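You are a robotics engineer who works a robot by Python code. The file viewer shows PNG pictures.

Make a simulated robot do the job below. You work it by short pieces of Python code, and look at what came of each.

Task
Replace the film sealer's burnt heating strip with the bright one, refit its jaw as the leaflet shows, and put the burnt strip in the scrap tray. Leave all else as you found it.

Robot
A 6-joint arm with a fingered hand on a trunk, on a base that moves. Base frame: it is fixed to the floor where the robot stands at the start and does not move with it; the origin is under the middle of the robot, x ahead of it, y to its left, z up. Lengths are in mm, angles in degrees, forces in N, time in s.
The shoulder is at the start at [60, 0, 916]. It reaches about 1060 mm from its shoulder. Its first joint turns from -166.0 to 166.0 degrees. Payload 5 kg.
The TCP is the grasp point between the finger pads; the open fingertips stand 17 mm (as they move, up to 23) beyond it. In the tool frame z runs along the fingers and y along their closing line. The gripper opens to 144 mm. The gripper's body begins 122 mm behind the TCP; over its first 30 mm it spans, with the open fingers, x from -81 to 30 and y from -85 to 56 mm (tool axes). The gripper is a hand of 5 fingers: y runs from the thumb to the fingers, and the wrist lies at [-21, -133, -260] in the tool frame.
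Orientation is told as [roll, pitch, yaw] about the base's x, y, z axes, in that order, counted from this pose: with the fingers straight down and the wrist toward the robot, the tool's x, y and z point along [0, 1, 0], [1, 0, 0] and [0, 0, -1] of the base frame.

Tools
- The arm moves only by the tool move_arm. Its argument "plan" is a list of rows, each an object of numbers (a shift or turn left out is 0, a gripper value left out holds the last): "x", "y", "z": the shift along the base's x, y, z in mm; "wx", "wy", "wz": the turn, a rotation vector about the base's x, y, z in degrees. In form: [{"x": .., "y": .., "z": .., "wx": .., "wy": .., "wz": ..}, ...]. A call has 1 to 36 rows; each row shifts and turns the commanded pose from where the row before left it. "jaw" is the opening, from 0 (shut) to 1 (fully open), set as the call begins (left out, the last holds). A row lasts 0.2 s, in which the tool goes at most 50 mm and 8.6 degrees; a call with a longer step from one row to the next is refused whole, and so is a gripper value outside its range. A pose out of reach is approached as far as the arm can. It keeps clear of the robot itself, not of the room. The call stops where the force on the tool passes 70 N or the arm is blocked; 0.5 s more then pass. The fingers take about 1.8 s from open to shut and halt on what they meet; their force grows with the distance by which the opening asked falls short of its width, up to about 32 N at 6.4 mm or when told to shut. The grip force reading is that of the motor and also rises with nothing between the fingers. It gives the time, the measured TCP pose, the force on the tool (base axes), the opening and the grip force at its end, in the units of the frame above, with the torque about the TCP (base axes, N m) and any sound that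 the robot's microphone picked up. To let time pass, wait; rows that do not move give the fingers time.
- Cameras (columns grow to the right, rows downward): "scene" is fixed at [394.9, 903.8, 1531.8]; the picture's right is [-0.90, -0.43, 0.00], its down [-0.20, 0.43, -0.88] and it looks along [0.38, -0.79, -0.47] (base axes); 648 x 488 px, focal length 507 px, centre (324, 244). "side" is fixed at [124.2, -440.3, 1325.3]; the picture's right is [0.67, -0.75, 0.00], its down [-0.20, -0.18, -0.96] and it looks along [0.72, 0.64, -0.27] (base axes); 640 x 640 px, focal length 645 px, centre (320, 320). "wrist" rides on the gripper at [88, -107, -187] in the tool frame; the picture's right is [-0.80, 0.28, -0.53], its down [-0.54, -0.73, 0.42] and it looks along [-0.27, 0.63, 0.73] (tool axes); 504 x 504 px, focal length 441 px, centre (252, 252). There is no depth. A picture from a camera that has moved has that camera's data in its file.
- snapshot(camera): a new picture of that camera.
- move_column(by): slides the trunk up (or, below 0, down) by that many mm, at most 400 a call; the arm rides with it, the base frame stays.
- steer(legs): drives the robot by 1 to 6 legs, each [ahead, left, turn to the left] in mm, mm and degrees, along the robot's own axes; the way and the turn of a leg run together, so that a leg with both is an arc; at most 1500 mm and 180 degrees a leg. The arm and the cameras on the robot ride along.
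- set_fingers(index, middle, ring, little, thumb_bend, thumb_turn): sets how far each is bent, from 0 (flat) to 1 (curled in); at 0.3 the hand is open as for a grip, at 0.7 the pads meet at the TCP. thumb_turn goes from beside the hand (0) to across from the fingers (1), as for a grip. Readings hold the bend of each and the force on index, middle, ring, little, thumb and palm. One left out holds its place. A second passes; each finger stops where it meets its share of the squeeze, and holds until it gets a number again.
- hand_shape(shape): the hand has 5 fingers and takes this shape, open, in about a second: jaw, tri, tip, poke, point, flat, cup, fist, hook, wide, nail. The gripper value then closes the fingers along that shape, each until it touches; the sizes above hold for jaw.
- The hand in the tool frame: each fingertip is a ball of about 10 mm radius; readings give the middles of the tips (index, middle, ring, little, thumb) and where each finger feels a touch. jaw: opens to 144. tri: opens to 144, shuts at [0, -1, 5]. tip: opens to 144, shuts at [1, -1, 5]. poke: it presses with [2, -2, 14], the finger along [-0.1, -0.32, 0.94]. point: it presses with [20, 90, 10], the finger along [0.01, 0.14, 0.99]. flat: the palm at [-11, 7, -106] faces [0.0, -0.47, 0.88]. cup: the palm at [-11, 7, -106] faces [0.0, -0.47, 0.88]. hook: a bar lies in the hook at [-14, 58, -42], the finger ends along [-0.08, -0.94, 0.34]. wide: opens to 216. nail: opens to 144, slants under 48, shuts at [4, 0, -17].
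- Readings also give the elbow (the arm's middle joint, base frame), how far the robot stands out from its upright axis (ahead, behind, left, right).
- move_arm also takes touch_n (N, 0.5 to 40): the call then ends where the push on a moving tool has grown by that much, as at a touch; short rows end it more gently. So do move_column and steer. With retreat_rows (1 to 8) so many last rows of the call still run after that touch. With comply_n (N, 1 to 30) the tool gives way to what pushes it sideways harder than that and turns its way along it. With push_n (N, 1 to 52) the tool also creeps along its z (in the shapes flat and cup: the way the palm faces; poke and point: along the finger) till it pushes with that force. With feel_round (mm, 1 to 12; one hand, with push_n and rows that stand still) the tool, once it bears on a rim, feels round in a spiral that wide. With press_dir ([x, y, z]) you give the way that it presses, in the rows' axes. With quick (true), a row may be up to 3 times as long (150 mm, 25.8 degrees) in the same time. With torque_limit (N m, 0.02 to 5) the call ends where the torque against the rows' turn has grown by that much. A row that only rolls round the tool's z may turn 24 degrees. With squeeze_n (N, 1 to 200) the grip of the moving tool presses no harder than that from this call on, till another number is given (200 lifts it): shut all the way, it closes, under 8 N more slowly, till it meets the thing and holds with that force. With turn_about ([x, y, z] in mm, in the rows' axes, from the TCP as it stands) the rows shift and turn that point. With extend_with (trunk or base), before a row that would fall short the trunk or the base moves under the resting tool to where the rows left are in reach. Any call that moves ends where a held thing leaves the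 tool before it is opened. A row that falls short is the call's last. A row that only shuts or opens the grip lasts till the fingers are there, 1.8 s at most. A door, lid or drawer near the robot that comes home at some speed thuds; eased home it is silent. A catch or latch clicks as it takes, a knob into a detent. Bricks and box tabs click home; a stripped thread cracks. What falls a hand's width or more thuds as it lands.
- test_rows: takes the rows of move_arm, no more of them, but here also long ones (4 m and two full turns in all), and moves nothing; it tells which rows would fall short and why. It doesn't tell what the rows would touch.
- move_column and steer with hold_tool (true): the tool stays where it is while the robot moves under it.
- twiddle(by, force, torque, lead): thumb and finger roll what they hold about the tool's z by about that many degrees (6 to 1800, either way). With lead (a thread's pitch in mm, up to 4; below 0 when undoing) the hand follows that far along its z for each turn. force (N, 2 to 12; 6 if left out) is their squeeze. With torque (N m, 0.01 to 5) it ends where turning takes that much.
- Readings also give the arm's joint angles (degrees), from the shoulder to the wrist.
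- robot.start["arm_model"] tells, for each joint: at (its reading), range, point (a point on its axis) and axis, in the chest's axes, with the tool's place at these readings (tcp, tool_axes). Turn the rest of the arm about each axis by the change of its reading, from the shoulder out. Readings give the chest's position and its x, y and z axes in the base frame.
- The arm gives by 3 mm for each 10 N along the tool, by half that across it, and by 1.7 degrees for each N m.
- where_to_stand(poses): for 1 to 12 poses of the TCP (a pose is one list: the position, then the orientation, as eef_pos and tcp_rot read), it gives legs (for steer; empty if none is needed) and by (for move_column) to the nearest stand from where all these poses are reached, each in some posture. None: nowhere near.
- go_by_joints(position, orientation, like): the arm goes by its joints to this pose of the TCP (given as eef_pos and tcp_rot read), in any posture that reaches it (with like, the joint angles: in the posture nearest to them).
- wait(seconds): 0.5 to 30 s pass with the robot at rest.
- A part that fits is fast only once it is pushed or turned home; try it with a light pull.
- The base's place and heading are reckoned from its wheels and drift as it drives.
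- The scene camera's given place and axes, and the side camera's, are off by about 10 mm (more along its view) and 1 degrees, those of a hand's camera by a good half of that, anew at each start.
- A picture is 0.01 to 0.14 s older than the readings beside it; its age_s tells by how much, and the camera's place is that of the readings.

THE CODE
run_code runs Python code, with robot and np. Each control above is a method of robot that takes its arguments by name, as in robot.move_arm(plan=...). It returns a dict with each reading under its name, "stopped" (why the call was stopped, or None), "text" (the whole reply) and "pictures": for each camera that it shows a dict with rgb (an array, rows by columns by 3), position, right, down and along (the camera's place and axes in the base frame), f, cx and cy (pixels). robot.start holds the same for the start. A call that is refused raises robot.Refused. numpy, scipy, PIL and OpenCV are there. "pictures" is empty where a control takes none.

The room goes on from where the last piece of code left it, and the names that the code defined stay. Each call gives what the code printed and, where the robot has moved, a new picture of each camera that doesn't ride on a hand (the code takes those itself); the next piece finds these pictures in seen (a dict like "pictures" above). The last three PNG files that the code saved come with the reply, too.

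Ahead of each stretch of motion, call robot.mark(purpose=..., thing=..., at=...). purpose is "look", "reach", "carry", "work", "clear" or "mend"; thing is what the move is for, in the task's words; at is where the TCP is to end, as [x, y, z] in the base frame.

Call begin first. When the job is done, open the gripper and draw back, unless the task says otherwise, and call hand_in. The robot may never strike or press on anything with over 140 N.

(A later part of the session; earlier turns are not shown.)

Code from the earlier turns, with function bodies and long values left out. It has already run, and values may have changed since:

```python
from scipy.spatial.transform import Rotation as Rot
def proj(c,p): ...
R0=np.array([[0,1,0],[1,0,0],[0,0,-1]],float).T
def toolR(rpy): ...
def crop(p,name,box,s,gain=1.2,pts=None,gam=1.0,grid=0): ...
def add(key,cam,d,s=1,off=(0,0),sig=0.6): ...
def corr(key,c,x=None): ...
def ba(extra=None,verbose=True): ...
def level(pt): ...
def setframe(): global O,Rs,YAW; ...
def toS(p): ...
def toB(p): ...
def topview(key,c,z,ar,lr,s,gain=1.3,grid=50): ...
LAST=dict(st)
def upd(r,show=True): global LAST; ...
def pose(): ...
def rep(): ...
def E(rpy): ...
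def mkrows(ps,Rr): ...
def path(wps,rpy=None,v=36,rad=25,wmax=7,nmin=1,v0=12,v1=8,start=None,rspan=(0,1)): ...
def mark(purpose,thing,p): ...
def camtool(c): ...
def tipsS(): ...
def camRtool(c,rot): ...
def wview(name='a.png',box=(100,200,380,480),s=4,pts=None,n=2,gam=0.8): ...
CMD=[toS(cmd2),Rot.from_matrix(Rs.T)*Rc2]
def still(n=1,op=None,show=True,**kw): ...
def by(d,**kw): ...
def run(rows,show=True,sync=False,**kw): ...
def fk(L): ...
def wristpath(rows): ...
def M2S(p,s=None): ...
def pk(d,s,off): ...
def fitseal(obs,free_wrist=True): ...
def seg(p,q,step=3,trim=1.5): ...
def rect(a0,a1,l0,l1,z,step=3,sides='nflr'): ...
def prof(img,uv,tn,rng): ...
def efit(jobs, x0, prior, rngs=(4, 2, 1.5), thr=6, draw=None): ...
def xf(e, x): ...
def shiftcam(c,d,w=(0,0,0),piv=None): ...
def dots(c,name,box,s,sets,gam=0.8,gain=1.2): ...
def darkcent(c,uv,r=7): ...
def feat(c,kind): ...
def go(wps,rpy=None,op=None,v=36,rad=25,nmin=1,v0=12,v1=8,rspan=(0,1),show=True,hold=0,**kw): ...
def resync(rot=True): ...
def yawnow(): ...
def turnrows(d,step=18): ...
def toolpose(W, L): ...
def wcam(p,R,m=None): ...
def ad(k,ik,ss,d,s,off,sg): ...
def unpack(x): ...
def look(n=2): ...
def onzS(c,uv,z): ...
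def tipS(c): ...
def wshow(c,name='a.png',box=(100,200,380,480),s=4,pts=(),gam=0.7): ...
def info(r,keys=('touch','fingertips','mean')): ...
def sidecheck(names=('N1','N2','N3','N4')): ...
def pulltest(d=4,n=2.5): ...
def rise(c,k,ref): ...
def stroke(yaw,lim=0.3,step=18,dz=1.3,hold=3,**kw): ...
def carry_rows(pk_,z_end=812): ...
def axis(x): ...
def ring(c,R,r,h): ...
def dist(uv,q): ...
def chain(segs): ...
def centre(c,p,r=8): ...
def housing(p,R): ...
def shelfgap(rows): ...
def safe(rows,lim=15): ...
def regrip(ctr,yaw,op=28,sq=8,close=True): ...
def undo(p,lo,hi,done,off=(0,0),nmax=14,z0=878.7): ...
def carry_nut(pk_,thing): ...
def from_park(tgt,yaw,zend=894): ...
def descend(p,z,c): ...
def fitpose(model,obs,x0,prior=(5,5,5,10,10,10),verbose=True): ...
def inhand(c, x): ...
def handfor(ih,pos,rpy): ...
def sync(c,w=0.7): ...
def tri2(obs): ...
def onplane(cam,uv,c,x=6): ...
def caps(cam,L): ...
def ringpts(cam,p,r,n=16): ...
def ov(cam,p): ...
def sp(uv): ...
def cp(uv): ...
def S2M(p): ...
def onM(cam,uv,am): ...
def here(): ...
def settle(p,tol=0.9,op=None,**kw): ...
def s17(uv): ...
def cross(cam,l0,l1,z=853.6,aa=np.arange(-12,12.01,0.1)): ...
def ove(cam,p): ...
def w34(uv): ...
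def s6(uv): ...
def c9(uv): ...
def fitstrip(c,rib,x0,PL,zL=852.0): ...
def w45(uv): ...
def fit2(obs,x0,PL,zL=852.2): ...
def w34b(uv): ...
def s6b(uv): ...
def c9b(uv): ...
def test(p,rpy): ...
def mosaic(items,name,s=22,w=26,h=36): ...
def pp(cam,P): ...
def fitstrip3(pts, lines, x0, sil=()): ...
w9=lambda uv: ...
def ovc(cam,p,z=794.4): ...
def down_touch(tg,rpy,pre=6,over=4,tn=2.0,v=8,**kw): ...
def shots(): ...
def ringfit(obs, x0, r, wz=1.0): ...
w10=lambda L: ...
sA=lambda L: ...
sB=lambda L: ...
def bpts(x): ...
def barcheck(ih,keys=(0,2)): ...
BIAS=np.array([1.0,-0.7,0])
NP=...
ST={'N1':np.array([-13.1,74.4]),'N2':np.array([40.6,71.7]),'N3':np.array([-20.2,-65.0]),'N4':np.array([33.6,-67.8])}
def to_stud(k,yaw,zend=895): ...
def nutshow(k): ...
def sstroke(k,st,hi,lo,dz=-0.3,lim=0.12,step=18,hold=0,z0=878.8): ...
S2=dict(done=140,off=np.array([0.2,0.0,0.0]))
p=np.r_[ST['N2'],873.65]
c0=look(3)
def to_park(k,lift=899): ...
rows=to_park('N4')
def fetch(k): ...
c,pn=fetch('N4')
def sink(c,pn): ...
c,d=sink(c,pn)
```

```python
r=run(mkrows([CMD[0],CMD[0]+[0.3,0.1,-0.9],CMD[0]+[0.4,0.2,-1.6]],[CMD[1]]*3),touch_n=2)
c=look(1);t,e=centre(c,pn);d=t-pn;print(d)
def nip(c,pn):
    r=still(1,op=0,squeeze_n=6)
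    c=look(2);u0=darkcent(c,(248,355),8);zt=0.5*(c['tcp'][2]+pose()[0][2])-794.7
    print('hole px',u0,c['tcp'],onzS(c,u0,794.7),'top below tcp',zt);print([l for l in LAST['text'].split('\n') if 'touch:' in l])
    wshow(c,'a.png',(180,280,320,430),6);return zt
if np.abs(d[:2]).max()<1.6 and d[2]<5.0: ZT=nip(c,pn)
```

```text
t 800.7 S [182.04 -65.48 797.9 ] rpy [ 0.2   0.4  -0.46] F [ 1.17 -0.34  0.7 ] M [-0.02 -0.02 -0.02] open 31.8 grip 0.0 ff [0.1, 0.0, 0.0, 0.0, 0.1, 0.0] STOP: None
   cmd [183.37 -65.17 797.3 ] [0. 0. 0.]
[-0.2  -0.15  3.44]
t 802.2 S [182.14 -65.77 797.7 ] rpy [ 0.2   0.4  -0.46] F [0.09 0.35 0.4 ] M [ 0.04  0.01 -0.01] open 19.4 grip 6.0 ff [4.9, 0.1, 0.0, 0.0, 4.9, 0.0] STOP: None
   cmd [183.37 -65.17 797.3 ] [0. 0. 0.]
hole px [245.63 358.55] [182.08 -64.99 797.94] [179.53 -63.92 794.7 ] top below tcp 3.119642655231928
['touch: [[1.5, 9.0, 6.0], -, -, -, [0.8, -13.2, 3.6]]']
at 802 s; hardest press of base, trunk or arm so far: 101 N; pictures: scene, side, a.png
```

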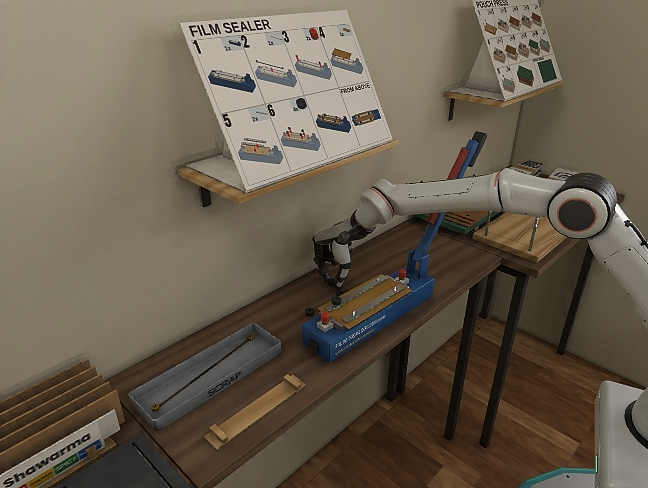

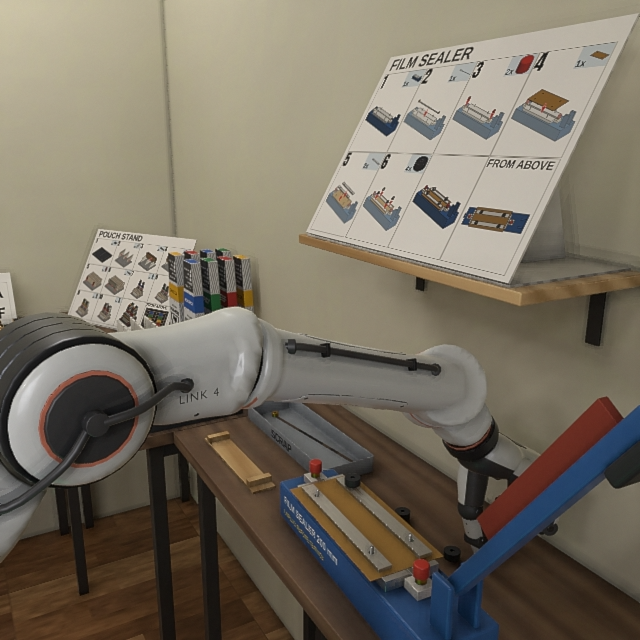

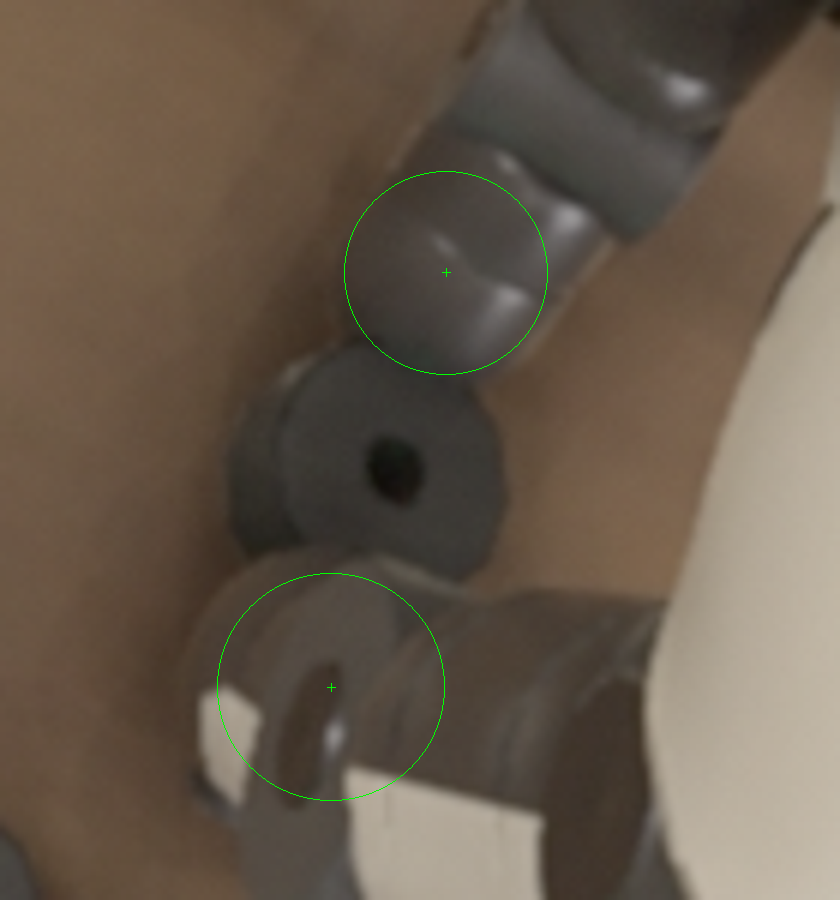

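```python
def nutoff(c,zt,u=None):
    u=darkcent(c,(247,356),8) if u is None else u
    Rh=Rot.from_matrix(Rs.T@c['R']@R0.T);q=onzS(c,u,c['tcp'][2]-zt)
    return Rh.inv().apply(q-c['tcp']),u
def to_stud(k,yaw,off=(0,0,0),zend=894):
    p=CMD[0].copy();t=ST[k]+BIAS[:2]*0.4-E((0,0,yaw)).apply(off)[:2]
    up=[[p[0],p[1],821],[134,p[1]+0.1*(t[1]-p[1]),842]] if p[0]>140 else [[p[0],p[1],835]]
    wps=up+[[120,p[1]+0.25*(t[1]-p[1]),898]]
    return chain([(wps,[0,0,0],dict(v0=6,v1=40,v=28,rad=16)),([[95,p[1]+0.45*(t[1]-p[1]),906],[t[0],t[1],905],[t[0],t[1],zend]],[0,0,yaw],dict(v0=30,v1=6,wmax=8.3,rad=12,rspan=(0,0.97)))])
def bring(k,yaw,zt):
    c=look(2);off,u=nutoff(c,zt);print('off',off)
    mark('carry','thumb nut',[*ST[k],880])
    rows=to_stud(k,yaw,off);print(len(rows),shelfgap(rows).round(0))
    r=run(safe(rows),squeeze_n=8)
    return abovestud(k,zt)
def abovestud(k,zt):
    c=look(3);sd,sc=shots();off,u=nutoff(c,zt);s=ST[k];print([l for l in LAST['text'].split('\n') if 'touch:' in l])
    Rh=Rot.from_matrix(Rs.T@c['R']@R0.T);nt=0.5*(c['tcp']+pose()[0])+Rh.apply(off);print('px',u,'off',off,'nut',nt,'err',nt[:2]-s,'cam-only',onzS(c,u,c['tcp'][2]-zt))
    wshow(c,'a.png',(150,280,320,430),6,pts=[[*s,869],[*s,859.3]])
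    mosaic([(cam,proj(cam,toB([*s,875])),[proj(cam,toB([*s,869])),proj(cam,toB([*s,859.3])),proj(cam,toB(nt)),proj(cam,toB(nt-[0,0,14.4]))]) for cam in (sd,sc)],'b.png',s=14,w=40,h=44)
    return c,nt,off
c,nt,off=bring('N4',64,ZT)
```

```text
off [-2.59  1.08 -3.14]
18 [46. 35. 27. 34. 43. 36. 28. 33. 37. 40. 41. 40. 38. 35. 33. 30. 28. 28.]
t 806.1 S [ 35.8  -68.24 894.9 ] rpy [ 0.2  -0.1  63.34] F [0.25 0.19 0.3 ] M [0.01 0.01 0.01] open 18.0 grip 8.1 ff [6.7, 0.0, 0.0, 0.0, 6.9, 0.0] STOP: None
   cmd [ 36.11 -66.23 894.  ] [ 0.  0. 64.]
['touch: [[0.5, 8.2, 6.0], -, -, -, [0.5, -11.6, 3.6]]']
px [246.07 357.03] off [-1.75  1.13 -3.12] nut [ 33.92 -69.08 891.78] err [ 0.32 -1.28] cam-only [ 33.86 -68.87 891.78]
box 390 506
box 357 253
at 806 s; hardest press of base, trunk or arm so far: 101 N; pictures: scene, side, a.png, b.png
```

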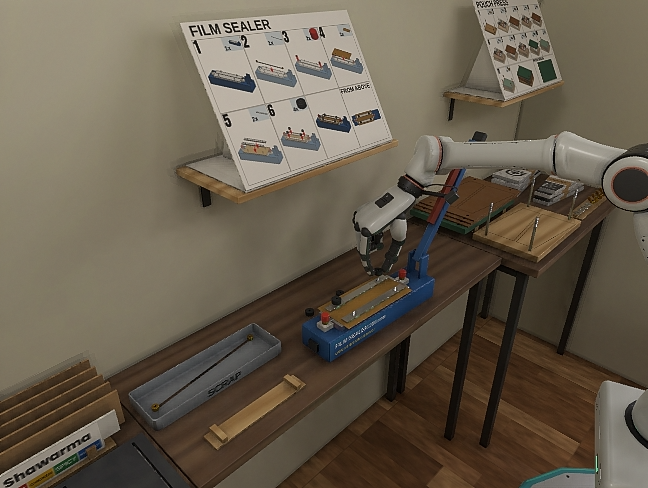

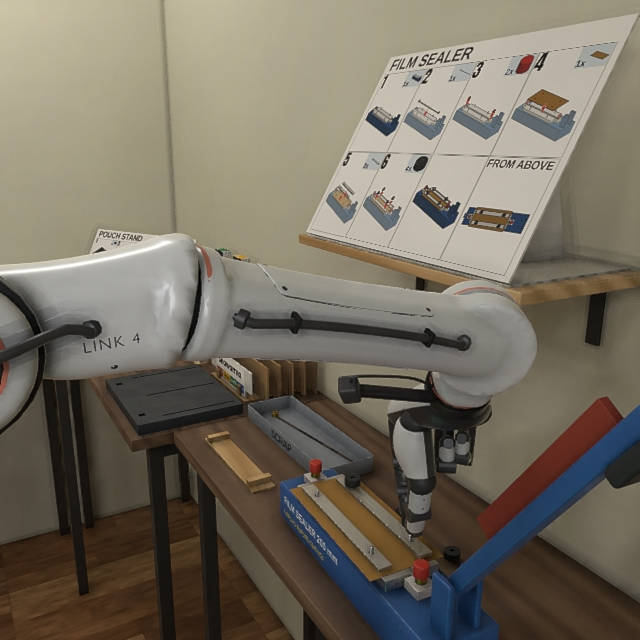

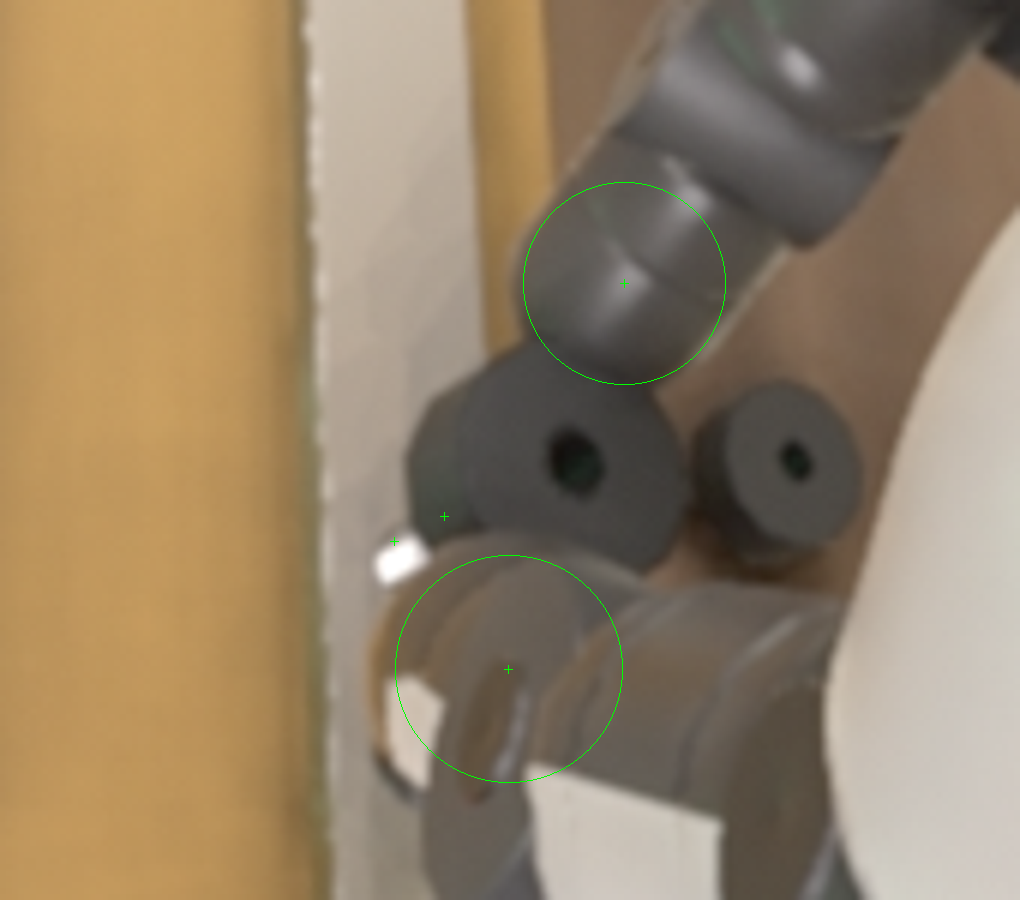

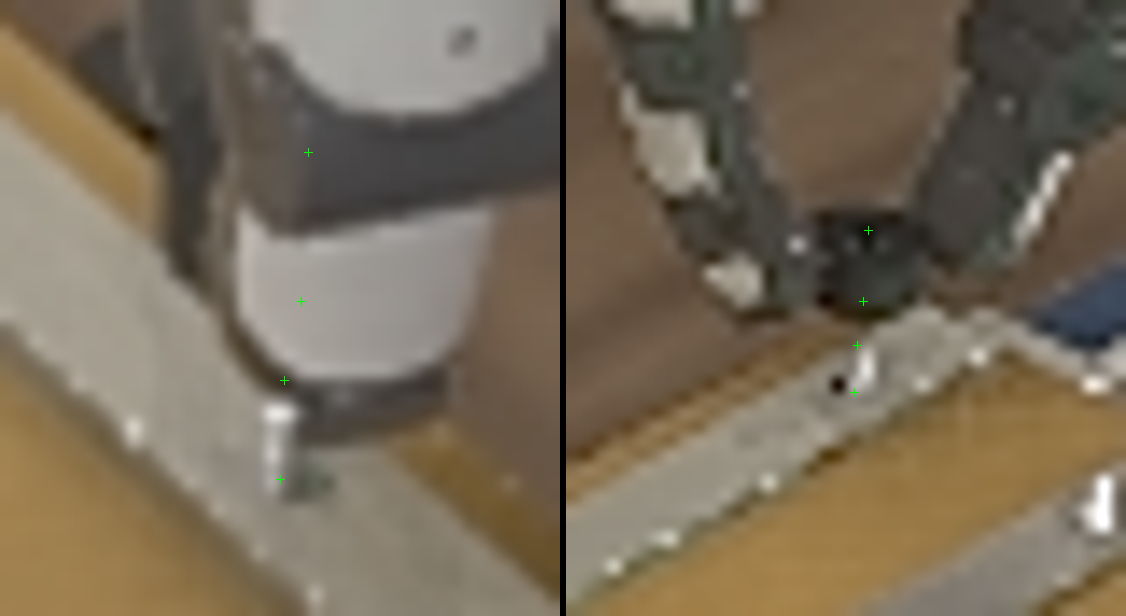

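```python
ST['N4']=np.array([33.8,-68.0])
q=CMD[0]+[0,-0.3,0]
r=go([[q[0],q[1],887.8]],v=2.5,v0=2,v1=1.2,touch_n=2.5)
c,nt,off=abovestud('N4',ZT)
```

```text
t 807.2 S [ 35.73 -66.47 888.6 ] rpy [ 0.3   0.   63.24] F [ 0.57 -0.44 -0.1 ] M [ 0.01 -0.03  0.03] open 18.0 grip 8.3 ff [6.6, 0.0, 0.0, 0.1, 6.7, 0.0] STOP: None
   cmd [ 36.11 -66.53 887.8 ] [ 0.  0. 64.]
['touch: [[0.3, 8.6, 5.2], -, -, -, [2.3, -12.7, 3.9]]']
px [245.51 356.99] off [-1.89  1.43 -3.13] nut [ 33.51 -67.22 885.68] err [-0.29  0.78] cam-only [ 33.43 -66.92 885.89]
box 390 506
box 357 253
at 807 s; hardest press of base, trunk or arm so far: 101 N; pictures: scene, side, a.png, b.png
```

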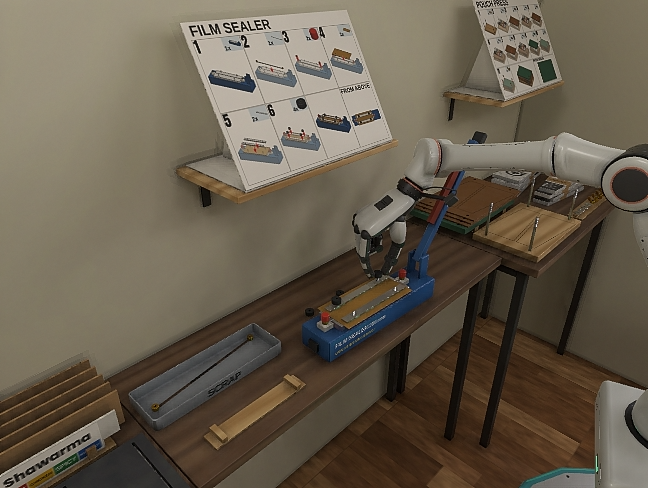

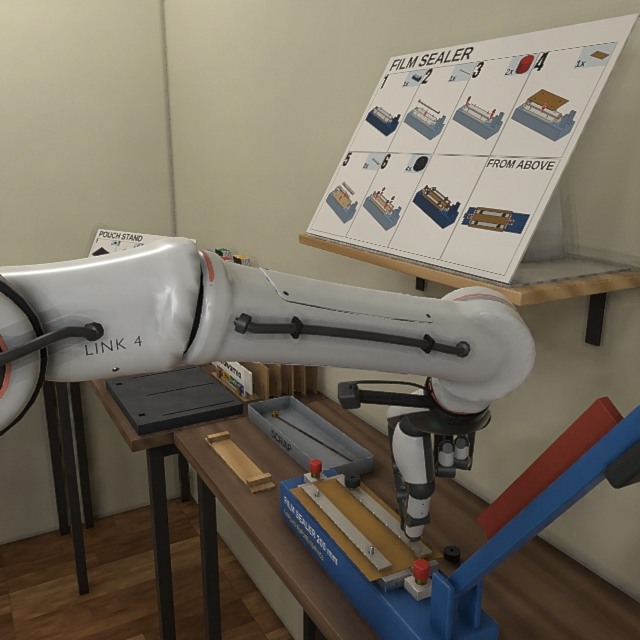

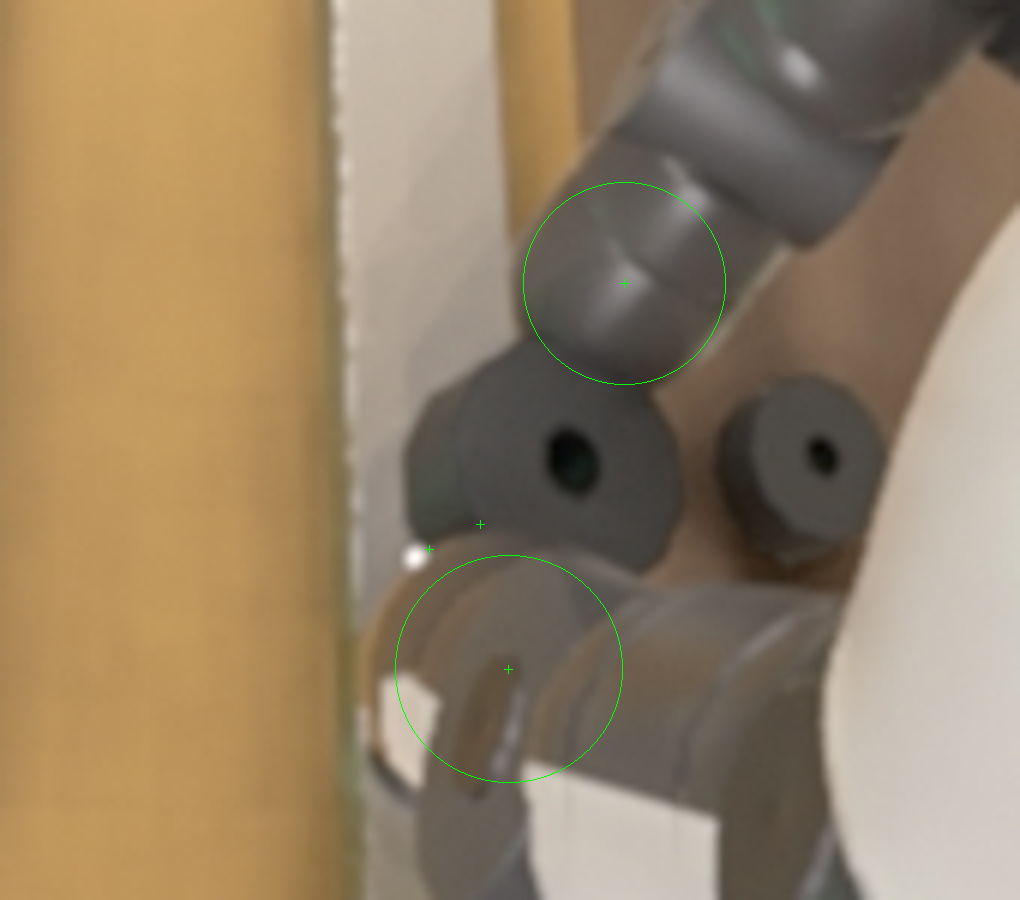

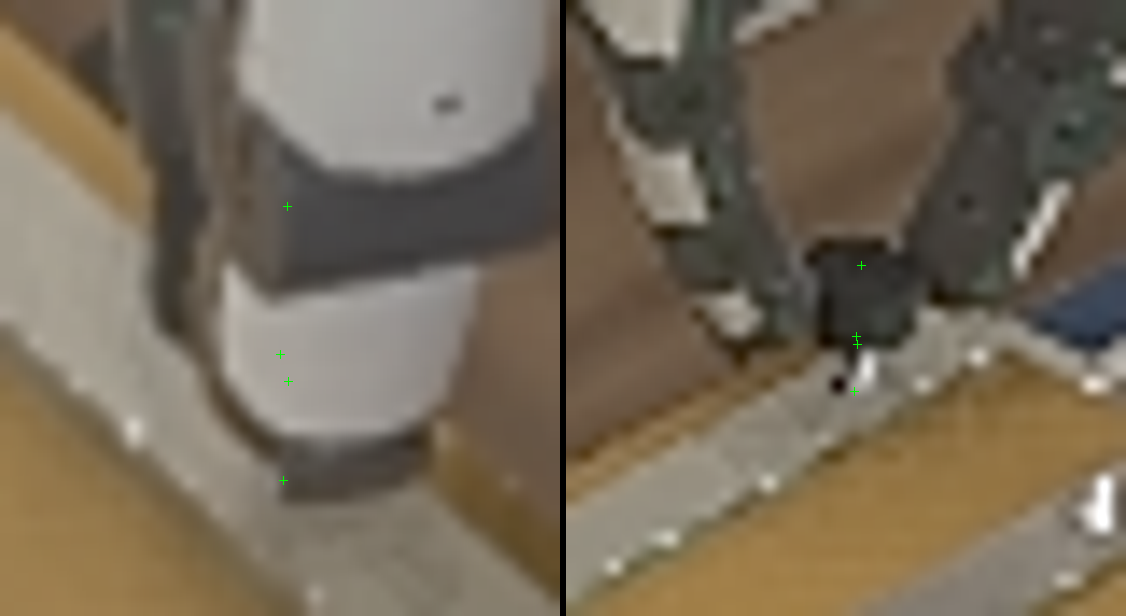

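```python
q=CMD[0]+[0.15,-0.5,0]
rows=chain([([[q[0],q[1],887]],None,dict(v=1,v0=1,v1=1)),([[q[0],q[1],877]],None,dict(v=1.1,v0=1.1,v1=1.1))])
r=run(safe(rows),touch_n=3)
c,nt,off=abovestud('N4',ZT)
```

```text
t 810.2 S [ 36.34 -68.27 880.4 ] rpy [ 0.4  -0.1  63.74] F [-0.25  0.12  1.5 ] M [ 0.03  0.02 -0.02] open 17.7 grip 8.7 ff [6.8, 0.1, 0.0, 0.0, 6.9, 0.1] STOP: stopped in row 11: the force on the tool changed by as much as was asked; the commanded pose now lies on the row's line, as far along as the tool got
   cmd [ 36.26 -67.03 880.4 ] [ 0.  0. 64.]
['touch: [[1.0, 9.5, 5.8], -, -, -, [2.9, -12.6, 3.0]]']
px [244.94 357.84] off [-2.46  1.58 -3.13] nut [ 33.91 -69.48 877.21] err [ 0.11 -1.48] cam-only [ 33.99 -69.19 877.15]
box 390 506
box 357 253
at 810 s; hardest press of base, trunk or arm so far: 101 N; pictures: scene, side, a.png, b.png
```

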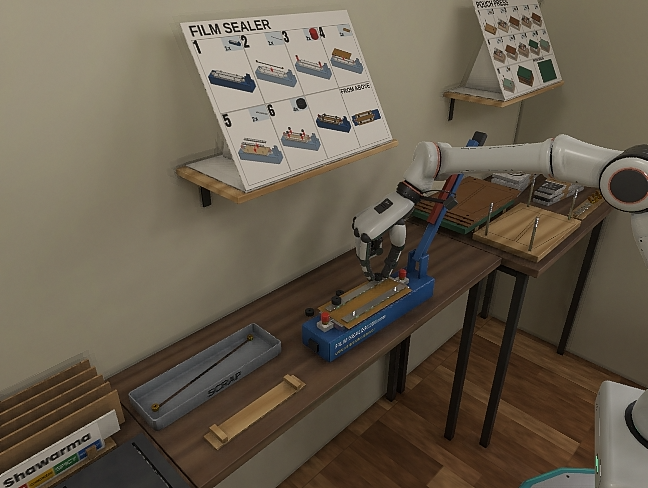

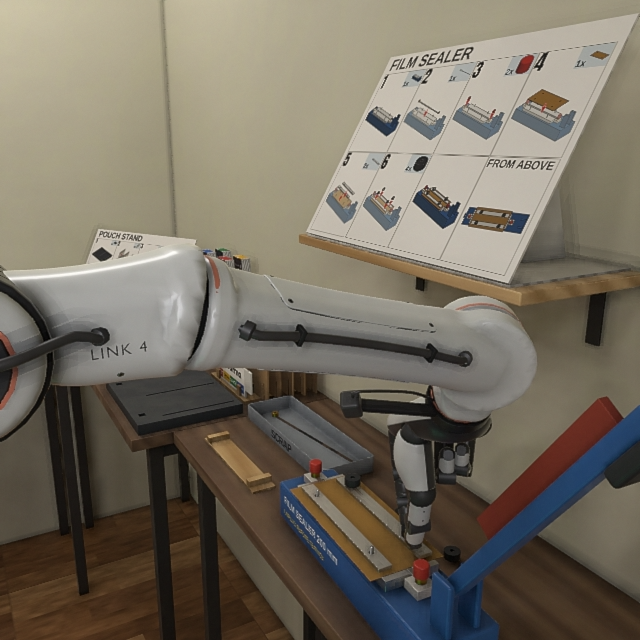

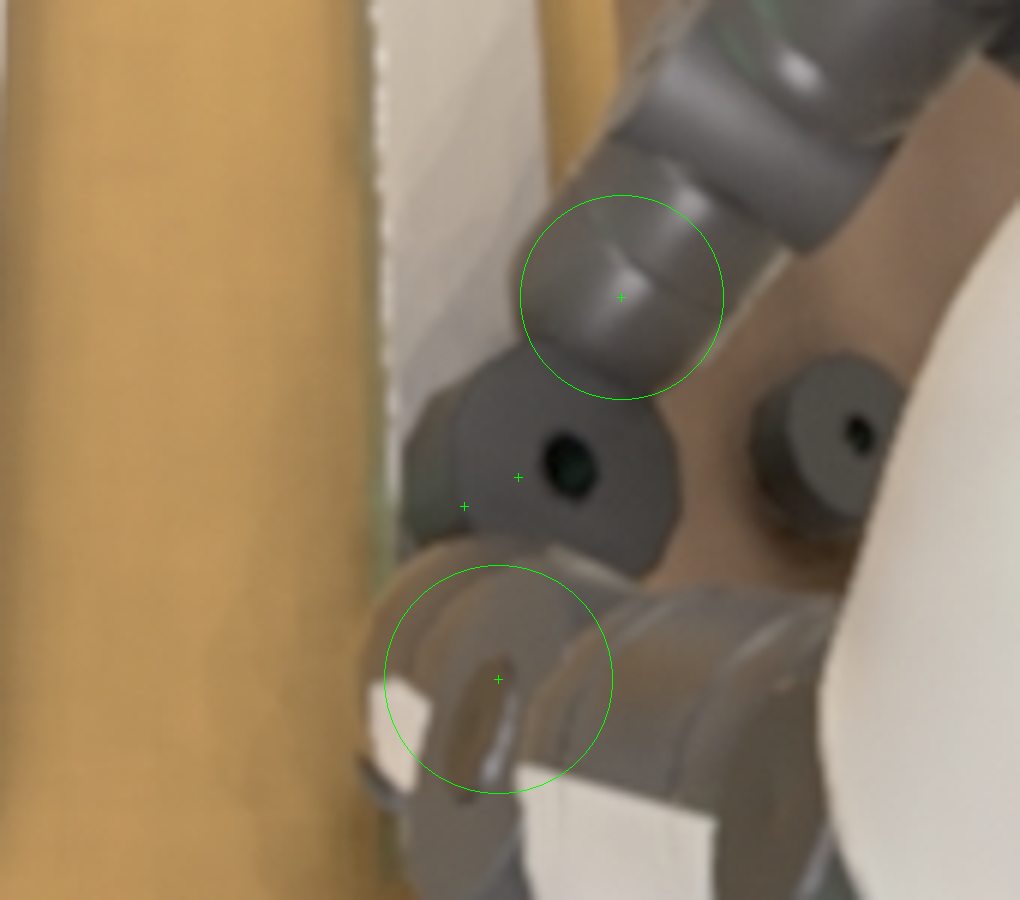

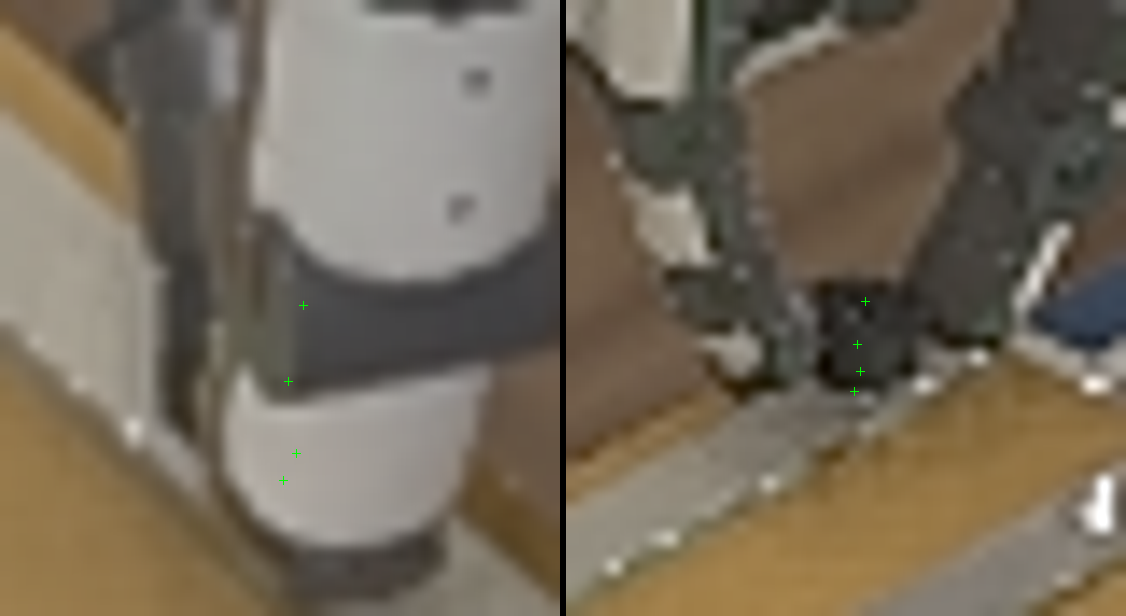

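```python
def estroke(lo,off,dz=-0.9,lim=0.15):
    y0=yawnow();n=int(np.ceil((y0-lo)/8.3));ys=np.linspace(y0,lo,n+1);o=np.r_[off[:2],0]
    ctr=CMD[0]+E((0,0,y0)).apply(o)
    ps=[ctr-E((0,0,y)).apply(o)+[0,0,dz*min(1,i/4)] for i,y in enumerate(ys)]
    rows=mkrows(ps,[Rot.from_rotvec([0,0,y-y0],degrees=True)*CMD[1] for y in ys])+[dict(x=0)]*2
    r=run(safe(rows),torque_limit=lim);print(np.array(r.get('mean force',r['wrist_force']))@Rs);return r
mark('work','thumb nut',[*ST['N4'],878.7])
r=estroke(-78,np.array([-2.0,1.2]))
c=nutshow('N4')
```

```text
t 814.2 S [ 34.3  -70.34 879.6 ] rpy [  0.5   -0.1  -78.46] F [-0.18 -1.65  2.6 ] M [-0.04 -0.04  0.02] open 17.5 grip 8.4 ff [8.3, 0.0, 0.0, 0.1, 6.4, 0.0] STOP: None
   cmd [ 33.55 -70.51 879.5 ] [  0.   0. -78.]
[-0.97 -1.26  1.42]
here [ 33.79 -69.67 879.47] hole px [245.98 357.07] nut [ 33.9  -67.36 875.64]
['touch: [[1.4, 8.8, 5.4], -, -, -, [1.5, -12.8, 4.1]]']
box 390 509
box 357 254
at 814 s; hardest press of base, trunk or arm so far: 101 N; pictures: scene, side, a.png, b.png
```

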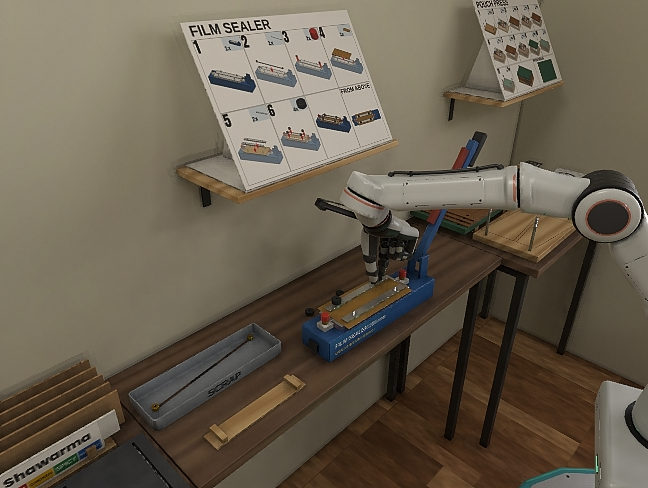

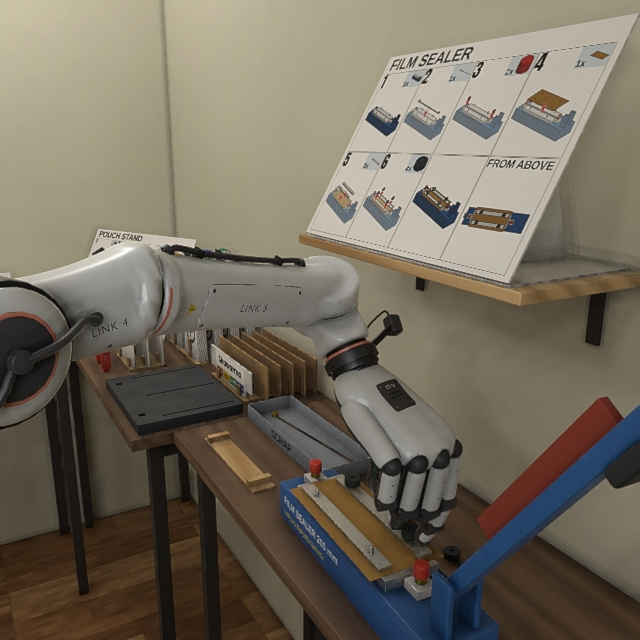

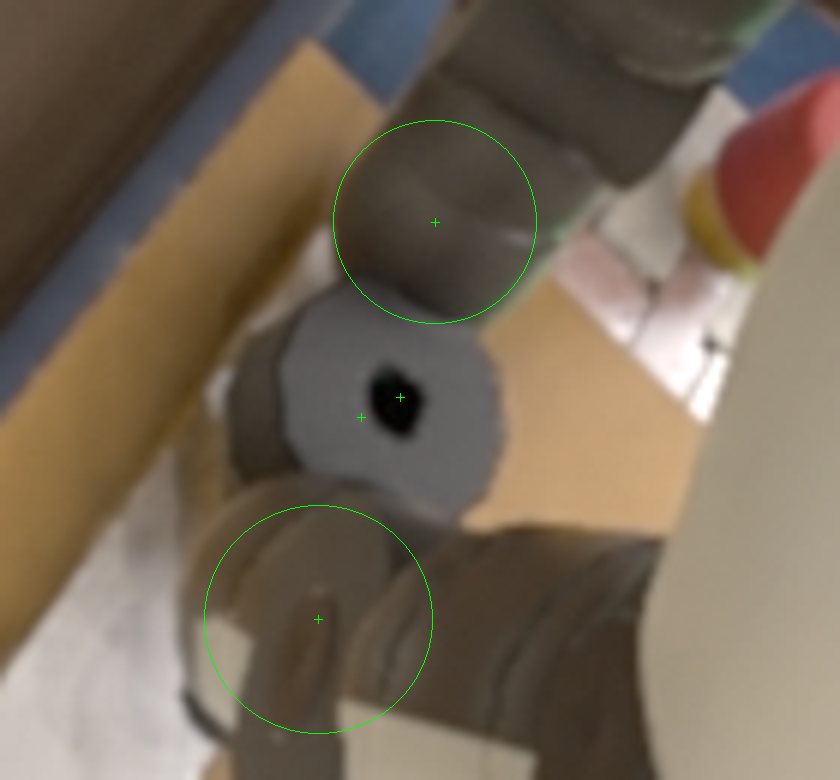

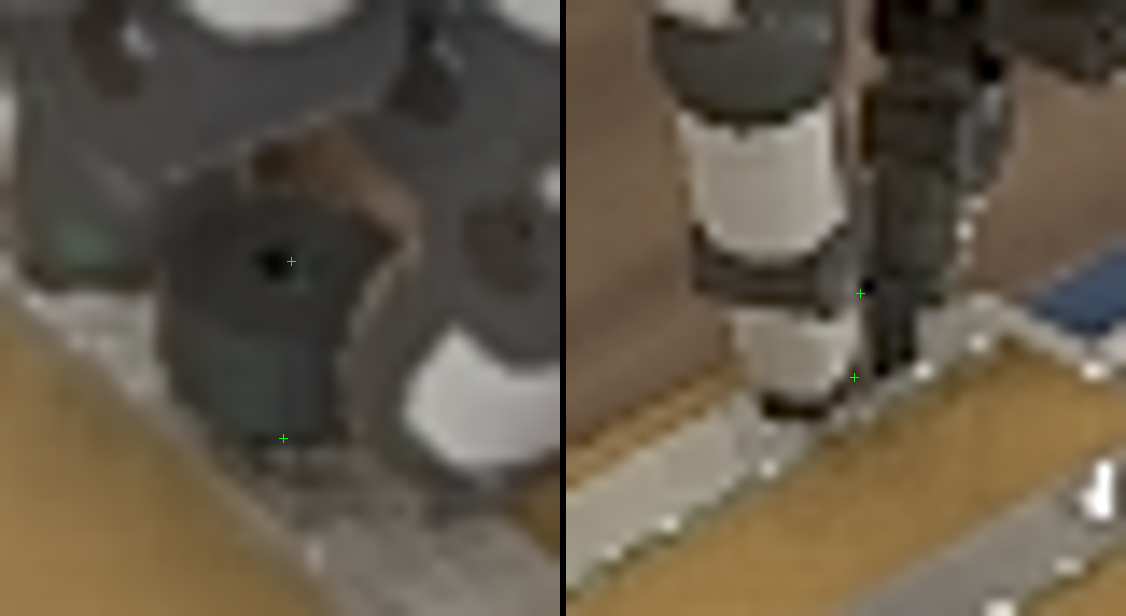

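```python
ST['N4']=np.array([33.5,-67.8])
S4=dict(done=142,off=np.array([0.6,-0.3,-0.4]))
r,F=sstroke('N4',S4,64,-78,dz=1.6,hold=3)
if F[2]<-1.2 and not r['stopped']:
    for i in range(7):
        r,F=sstroke('N4',S4,64,-78)
        if r['stopped'] or max(r['finger forces'])<1 or np.hypot(*F[:2])>9: break
print(S4['done'],S4['off'])
c=nutshow('N4')
```

```text
centre err [-0.5  1.1] e [ 1.1 -1.2] z 880.1 want 879.7 done 142
  stroke: t 821.7 p [ 34.51 -68.79 880.6 ] yaw -78.3 F [ 1.91 -2.35 -2.85] Mz 0.04 open 18.2 [7.5, 5.1] None
centre err [0.5 0.4] e [ 0.  -0.7] z 878.5 want 879.4 done 284.26488536272586
  stroke: t 829.0 p [ 34.55 -69.83 878.4 ] yaw -78.3 F [ 1.75 -1.73  1.6 ] Mz 0.01 open 18.4 [7.6, 5.8] None
centre err [ 0.2 -0.2] e [ 0.2 -1.4] z 878.4 want 879.1 done 426.5297707254517
  stroke: t 837.3 p [ 33.03 -70.03 877.7 ] yaw -78.7 F [ 1.79 -2.14 -0.1 ] Mz -0.03 open 14.8 [9.0, 7.2] None
centre err [0.6 0.5] e [-0.8 -1.6] z 877.9 want 878.8 done 569.1946560881776
  stroke: t 845.2 p [ 33.59 -68.26 878.4 ] yaw -78.4 F [ 2.22 -0.93  0.9 ] Mz 0.01 open 16.2 [7.8, 6.0] None
centre err [-0.4 -0.3] e [ 0.6 -1.1] z 880.1 want 878.8 done 711.5595414509035
  stroke: t 853.2 p [ 32.8  -68.11 880.2 ] yaw -78.5 F [ 2.32 -1.22 -0.7 ] Mz -0.02 open 21.3 [6.4, 4.5] None
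centre err [0.1 0.4] e [-0.3 -1.3] z 878.3 want 878.8 done 854.0244268136294
  stroke: t 861.3 p [ 33.24 -68.48 878.9 ] yaw -78.3 F [ 1.5  -2.55 -0.3 ] Mz 0.03 open 18.0 [8.2, 5.7] None
centre err [-0.8  0.1] e [ 0.8 -0.8] z 878.9 want 878.8 done 996.2893121763552
  stroke: t 869.5 p [ 34.52 -69.74 879.6 ] yaw -78.6 F [2.59 0.46 0.2 ] Mz -0.02 open 17.3 [7.0, 6.9] None
centre err [-0.1 -0.6] e [ 0.2 -1.4] z 880.5 want 878.8 done 1138.854197539081
  stroke: t 877.5 p [ 34.45 -69.55 880.  ] yaw -78.5 F [ 2.44 -1.28  0.4 ] Mz 0.06 open 17.9 [8.1, 5.9] None
1281.319082901807 [ 0.76 -0.77 -0.57]
here [ 34.17 -69.17 880.08] hole px [246.21 357.16] nut [ 34.39 -67.19 876.46]
['touch: [[1.4, 10.0, 5.9], -, -, -, [-0.2, -11.1, 6.4]]']
box 390 509
box 357 254
at 878 s; hardest press of base, trunk or arm so far: 101 N; pictures: scene, side, a.png, b.png
```

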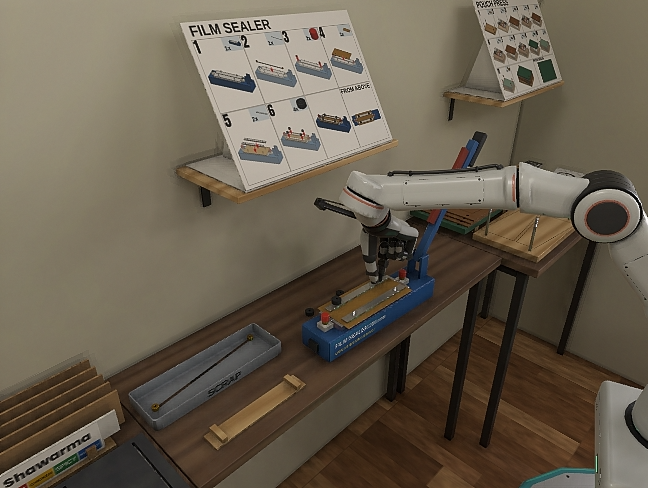

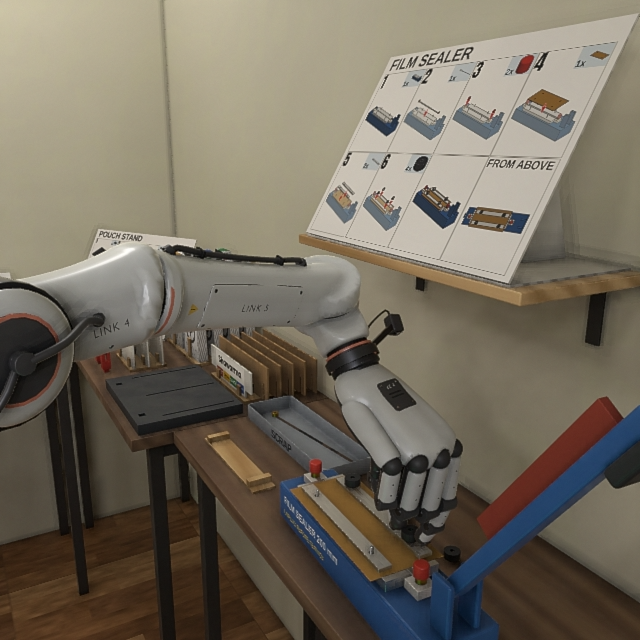

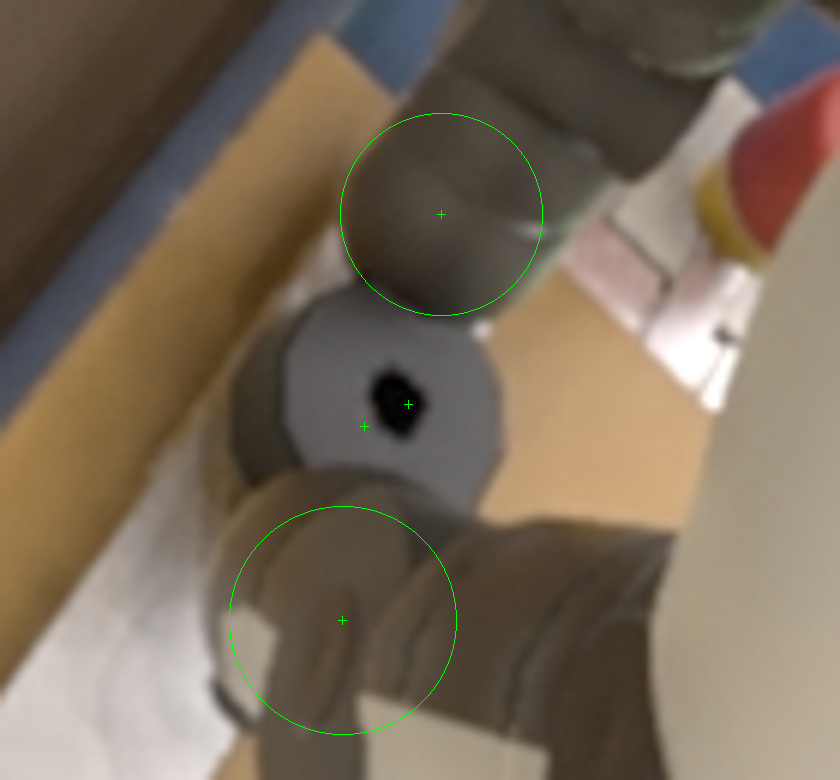

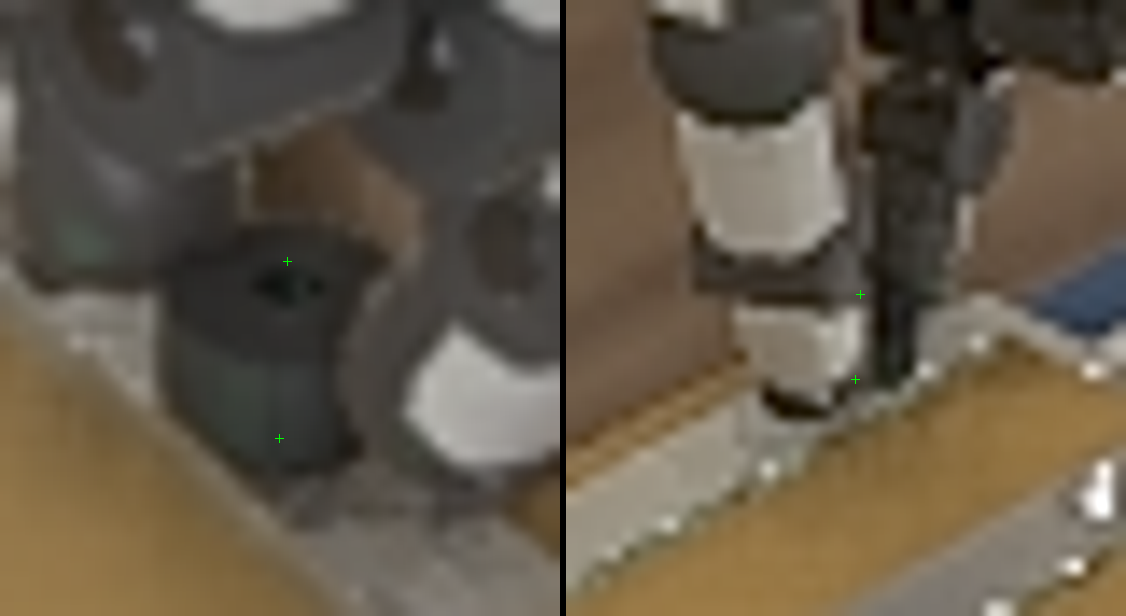

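```python
S4['off'][2]=-0.9
for i in range(3):
    r,F=sstroke('N4',S4,64,-78,dz=-0.1,lim=0.1,step=13,hold=0)
    if r['stopped'] or max(r['finger forces'])<1 or np.hypot(*F[:2])>9 or r['moment'][2]>0.11: break
print(S4['done'],S4['off'],r['moment'],CMD[1].as_euler('xyz',degrees=True));print(r['text'][-200:])
c=nutshow('N4')
```

```text
centre err [-0.5 -0.1] e [ 0.8 -0.6] z 877.9 want 878.8 done 1281.319082901807
  stroke: t 886.8 p [ 32.08 -68.78 877.9 ] yaw -78.1 F [1.16 1.56 0.1 ] Mz -0.01 open 19.4 [6.4, 7.1] None
centre err [-0.3  0.6] e [ 0.3 -0.8] z 878.0 want 878.8 done 1423.3839682645328
  stroke: t 896.0 p [ 33.56 -68.48 878.5 ] yaw -78.0 F [ 2.04 -1.63  0.4 ] Mz 0.11 open 15.3 [8.0, 6.3] stopped in row 12: the torque grew by the amount asked; the commanded pose is now the measured one
1565.3488536272587 [ 1.03 -0.93 -0.34] [-0.01, -0.01, 0.11] [  0.5    0.3  -77.96]
0, -0.0003], [0.0016, 0.0003, 1.0]]
hardest press of base, trunk or arm so far: 101 N
stops so far: 2
stopped in row 12: the torque grew by the amount asked; the commanded pose is now the measured one
here [ 33.82 -67.84 878.07] hole px [248.6  355.64] nut [ 33.89 -67.17 873.94]
['touch: [[0.0, 11.3, 4.8], -, -, -, [2.1, -10.0, 5.1]]']
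box 390 509
box 357 254
at 896 s; hardest press of base, trunk or arm so far: 101 N; pictures: scene, side, a.png, b.png
```

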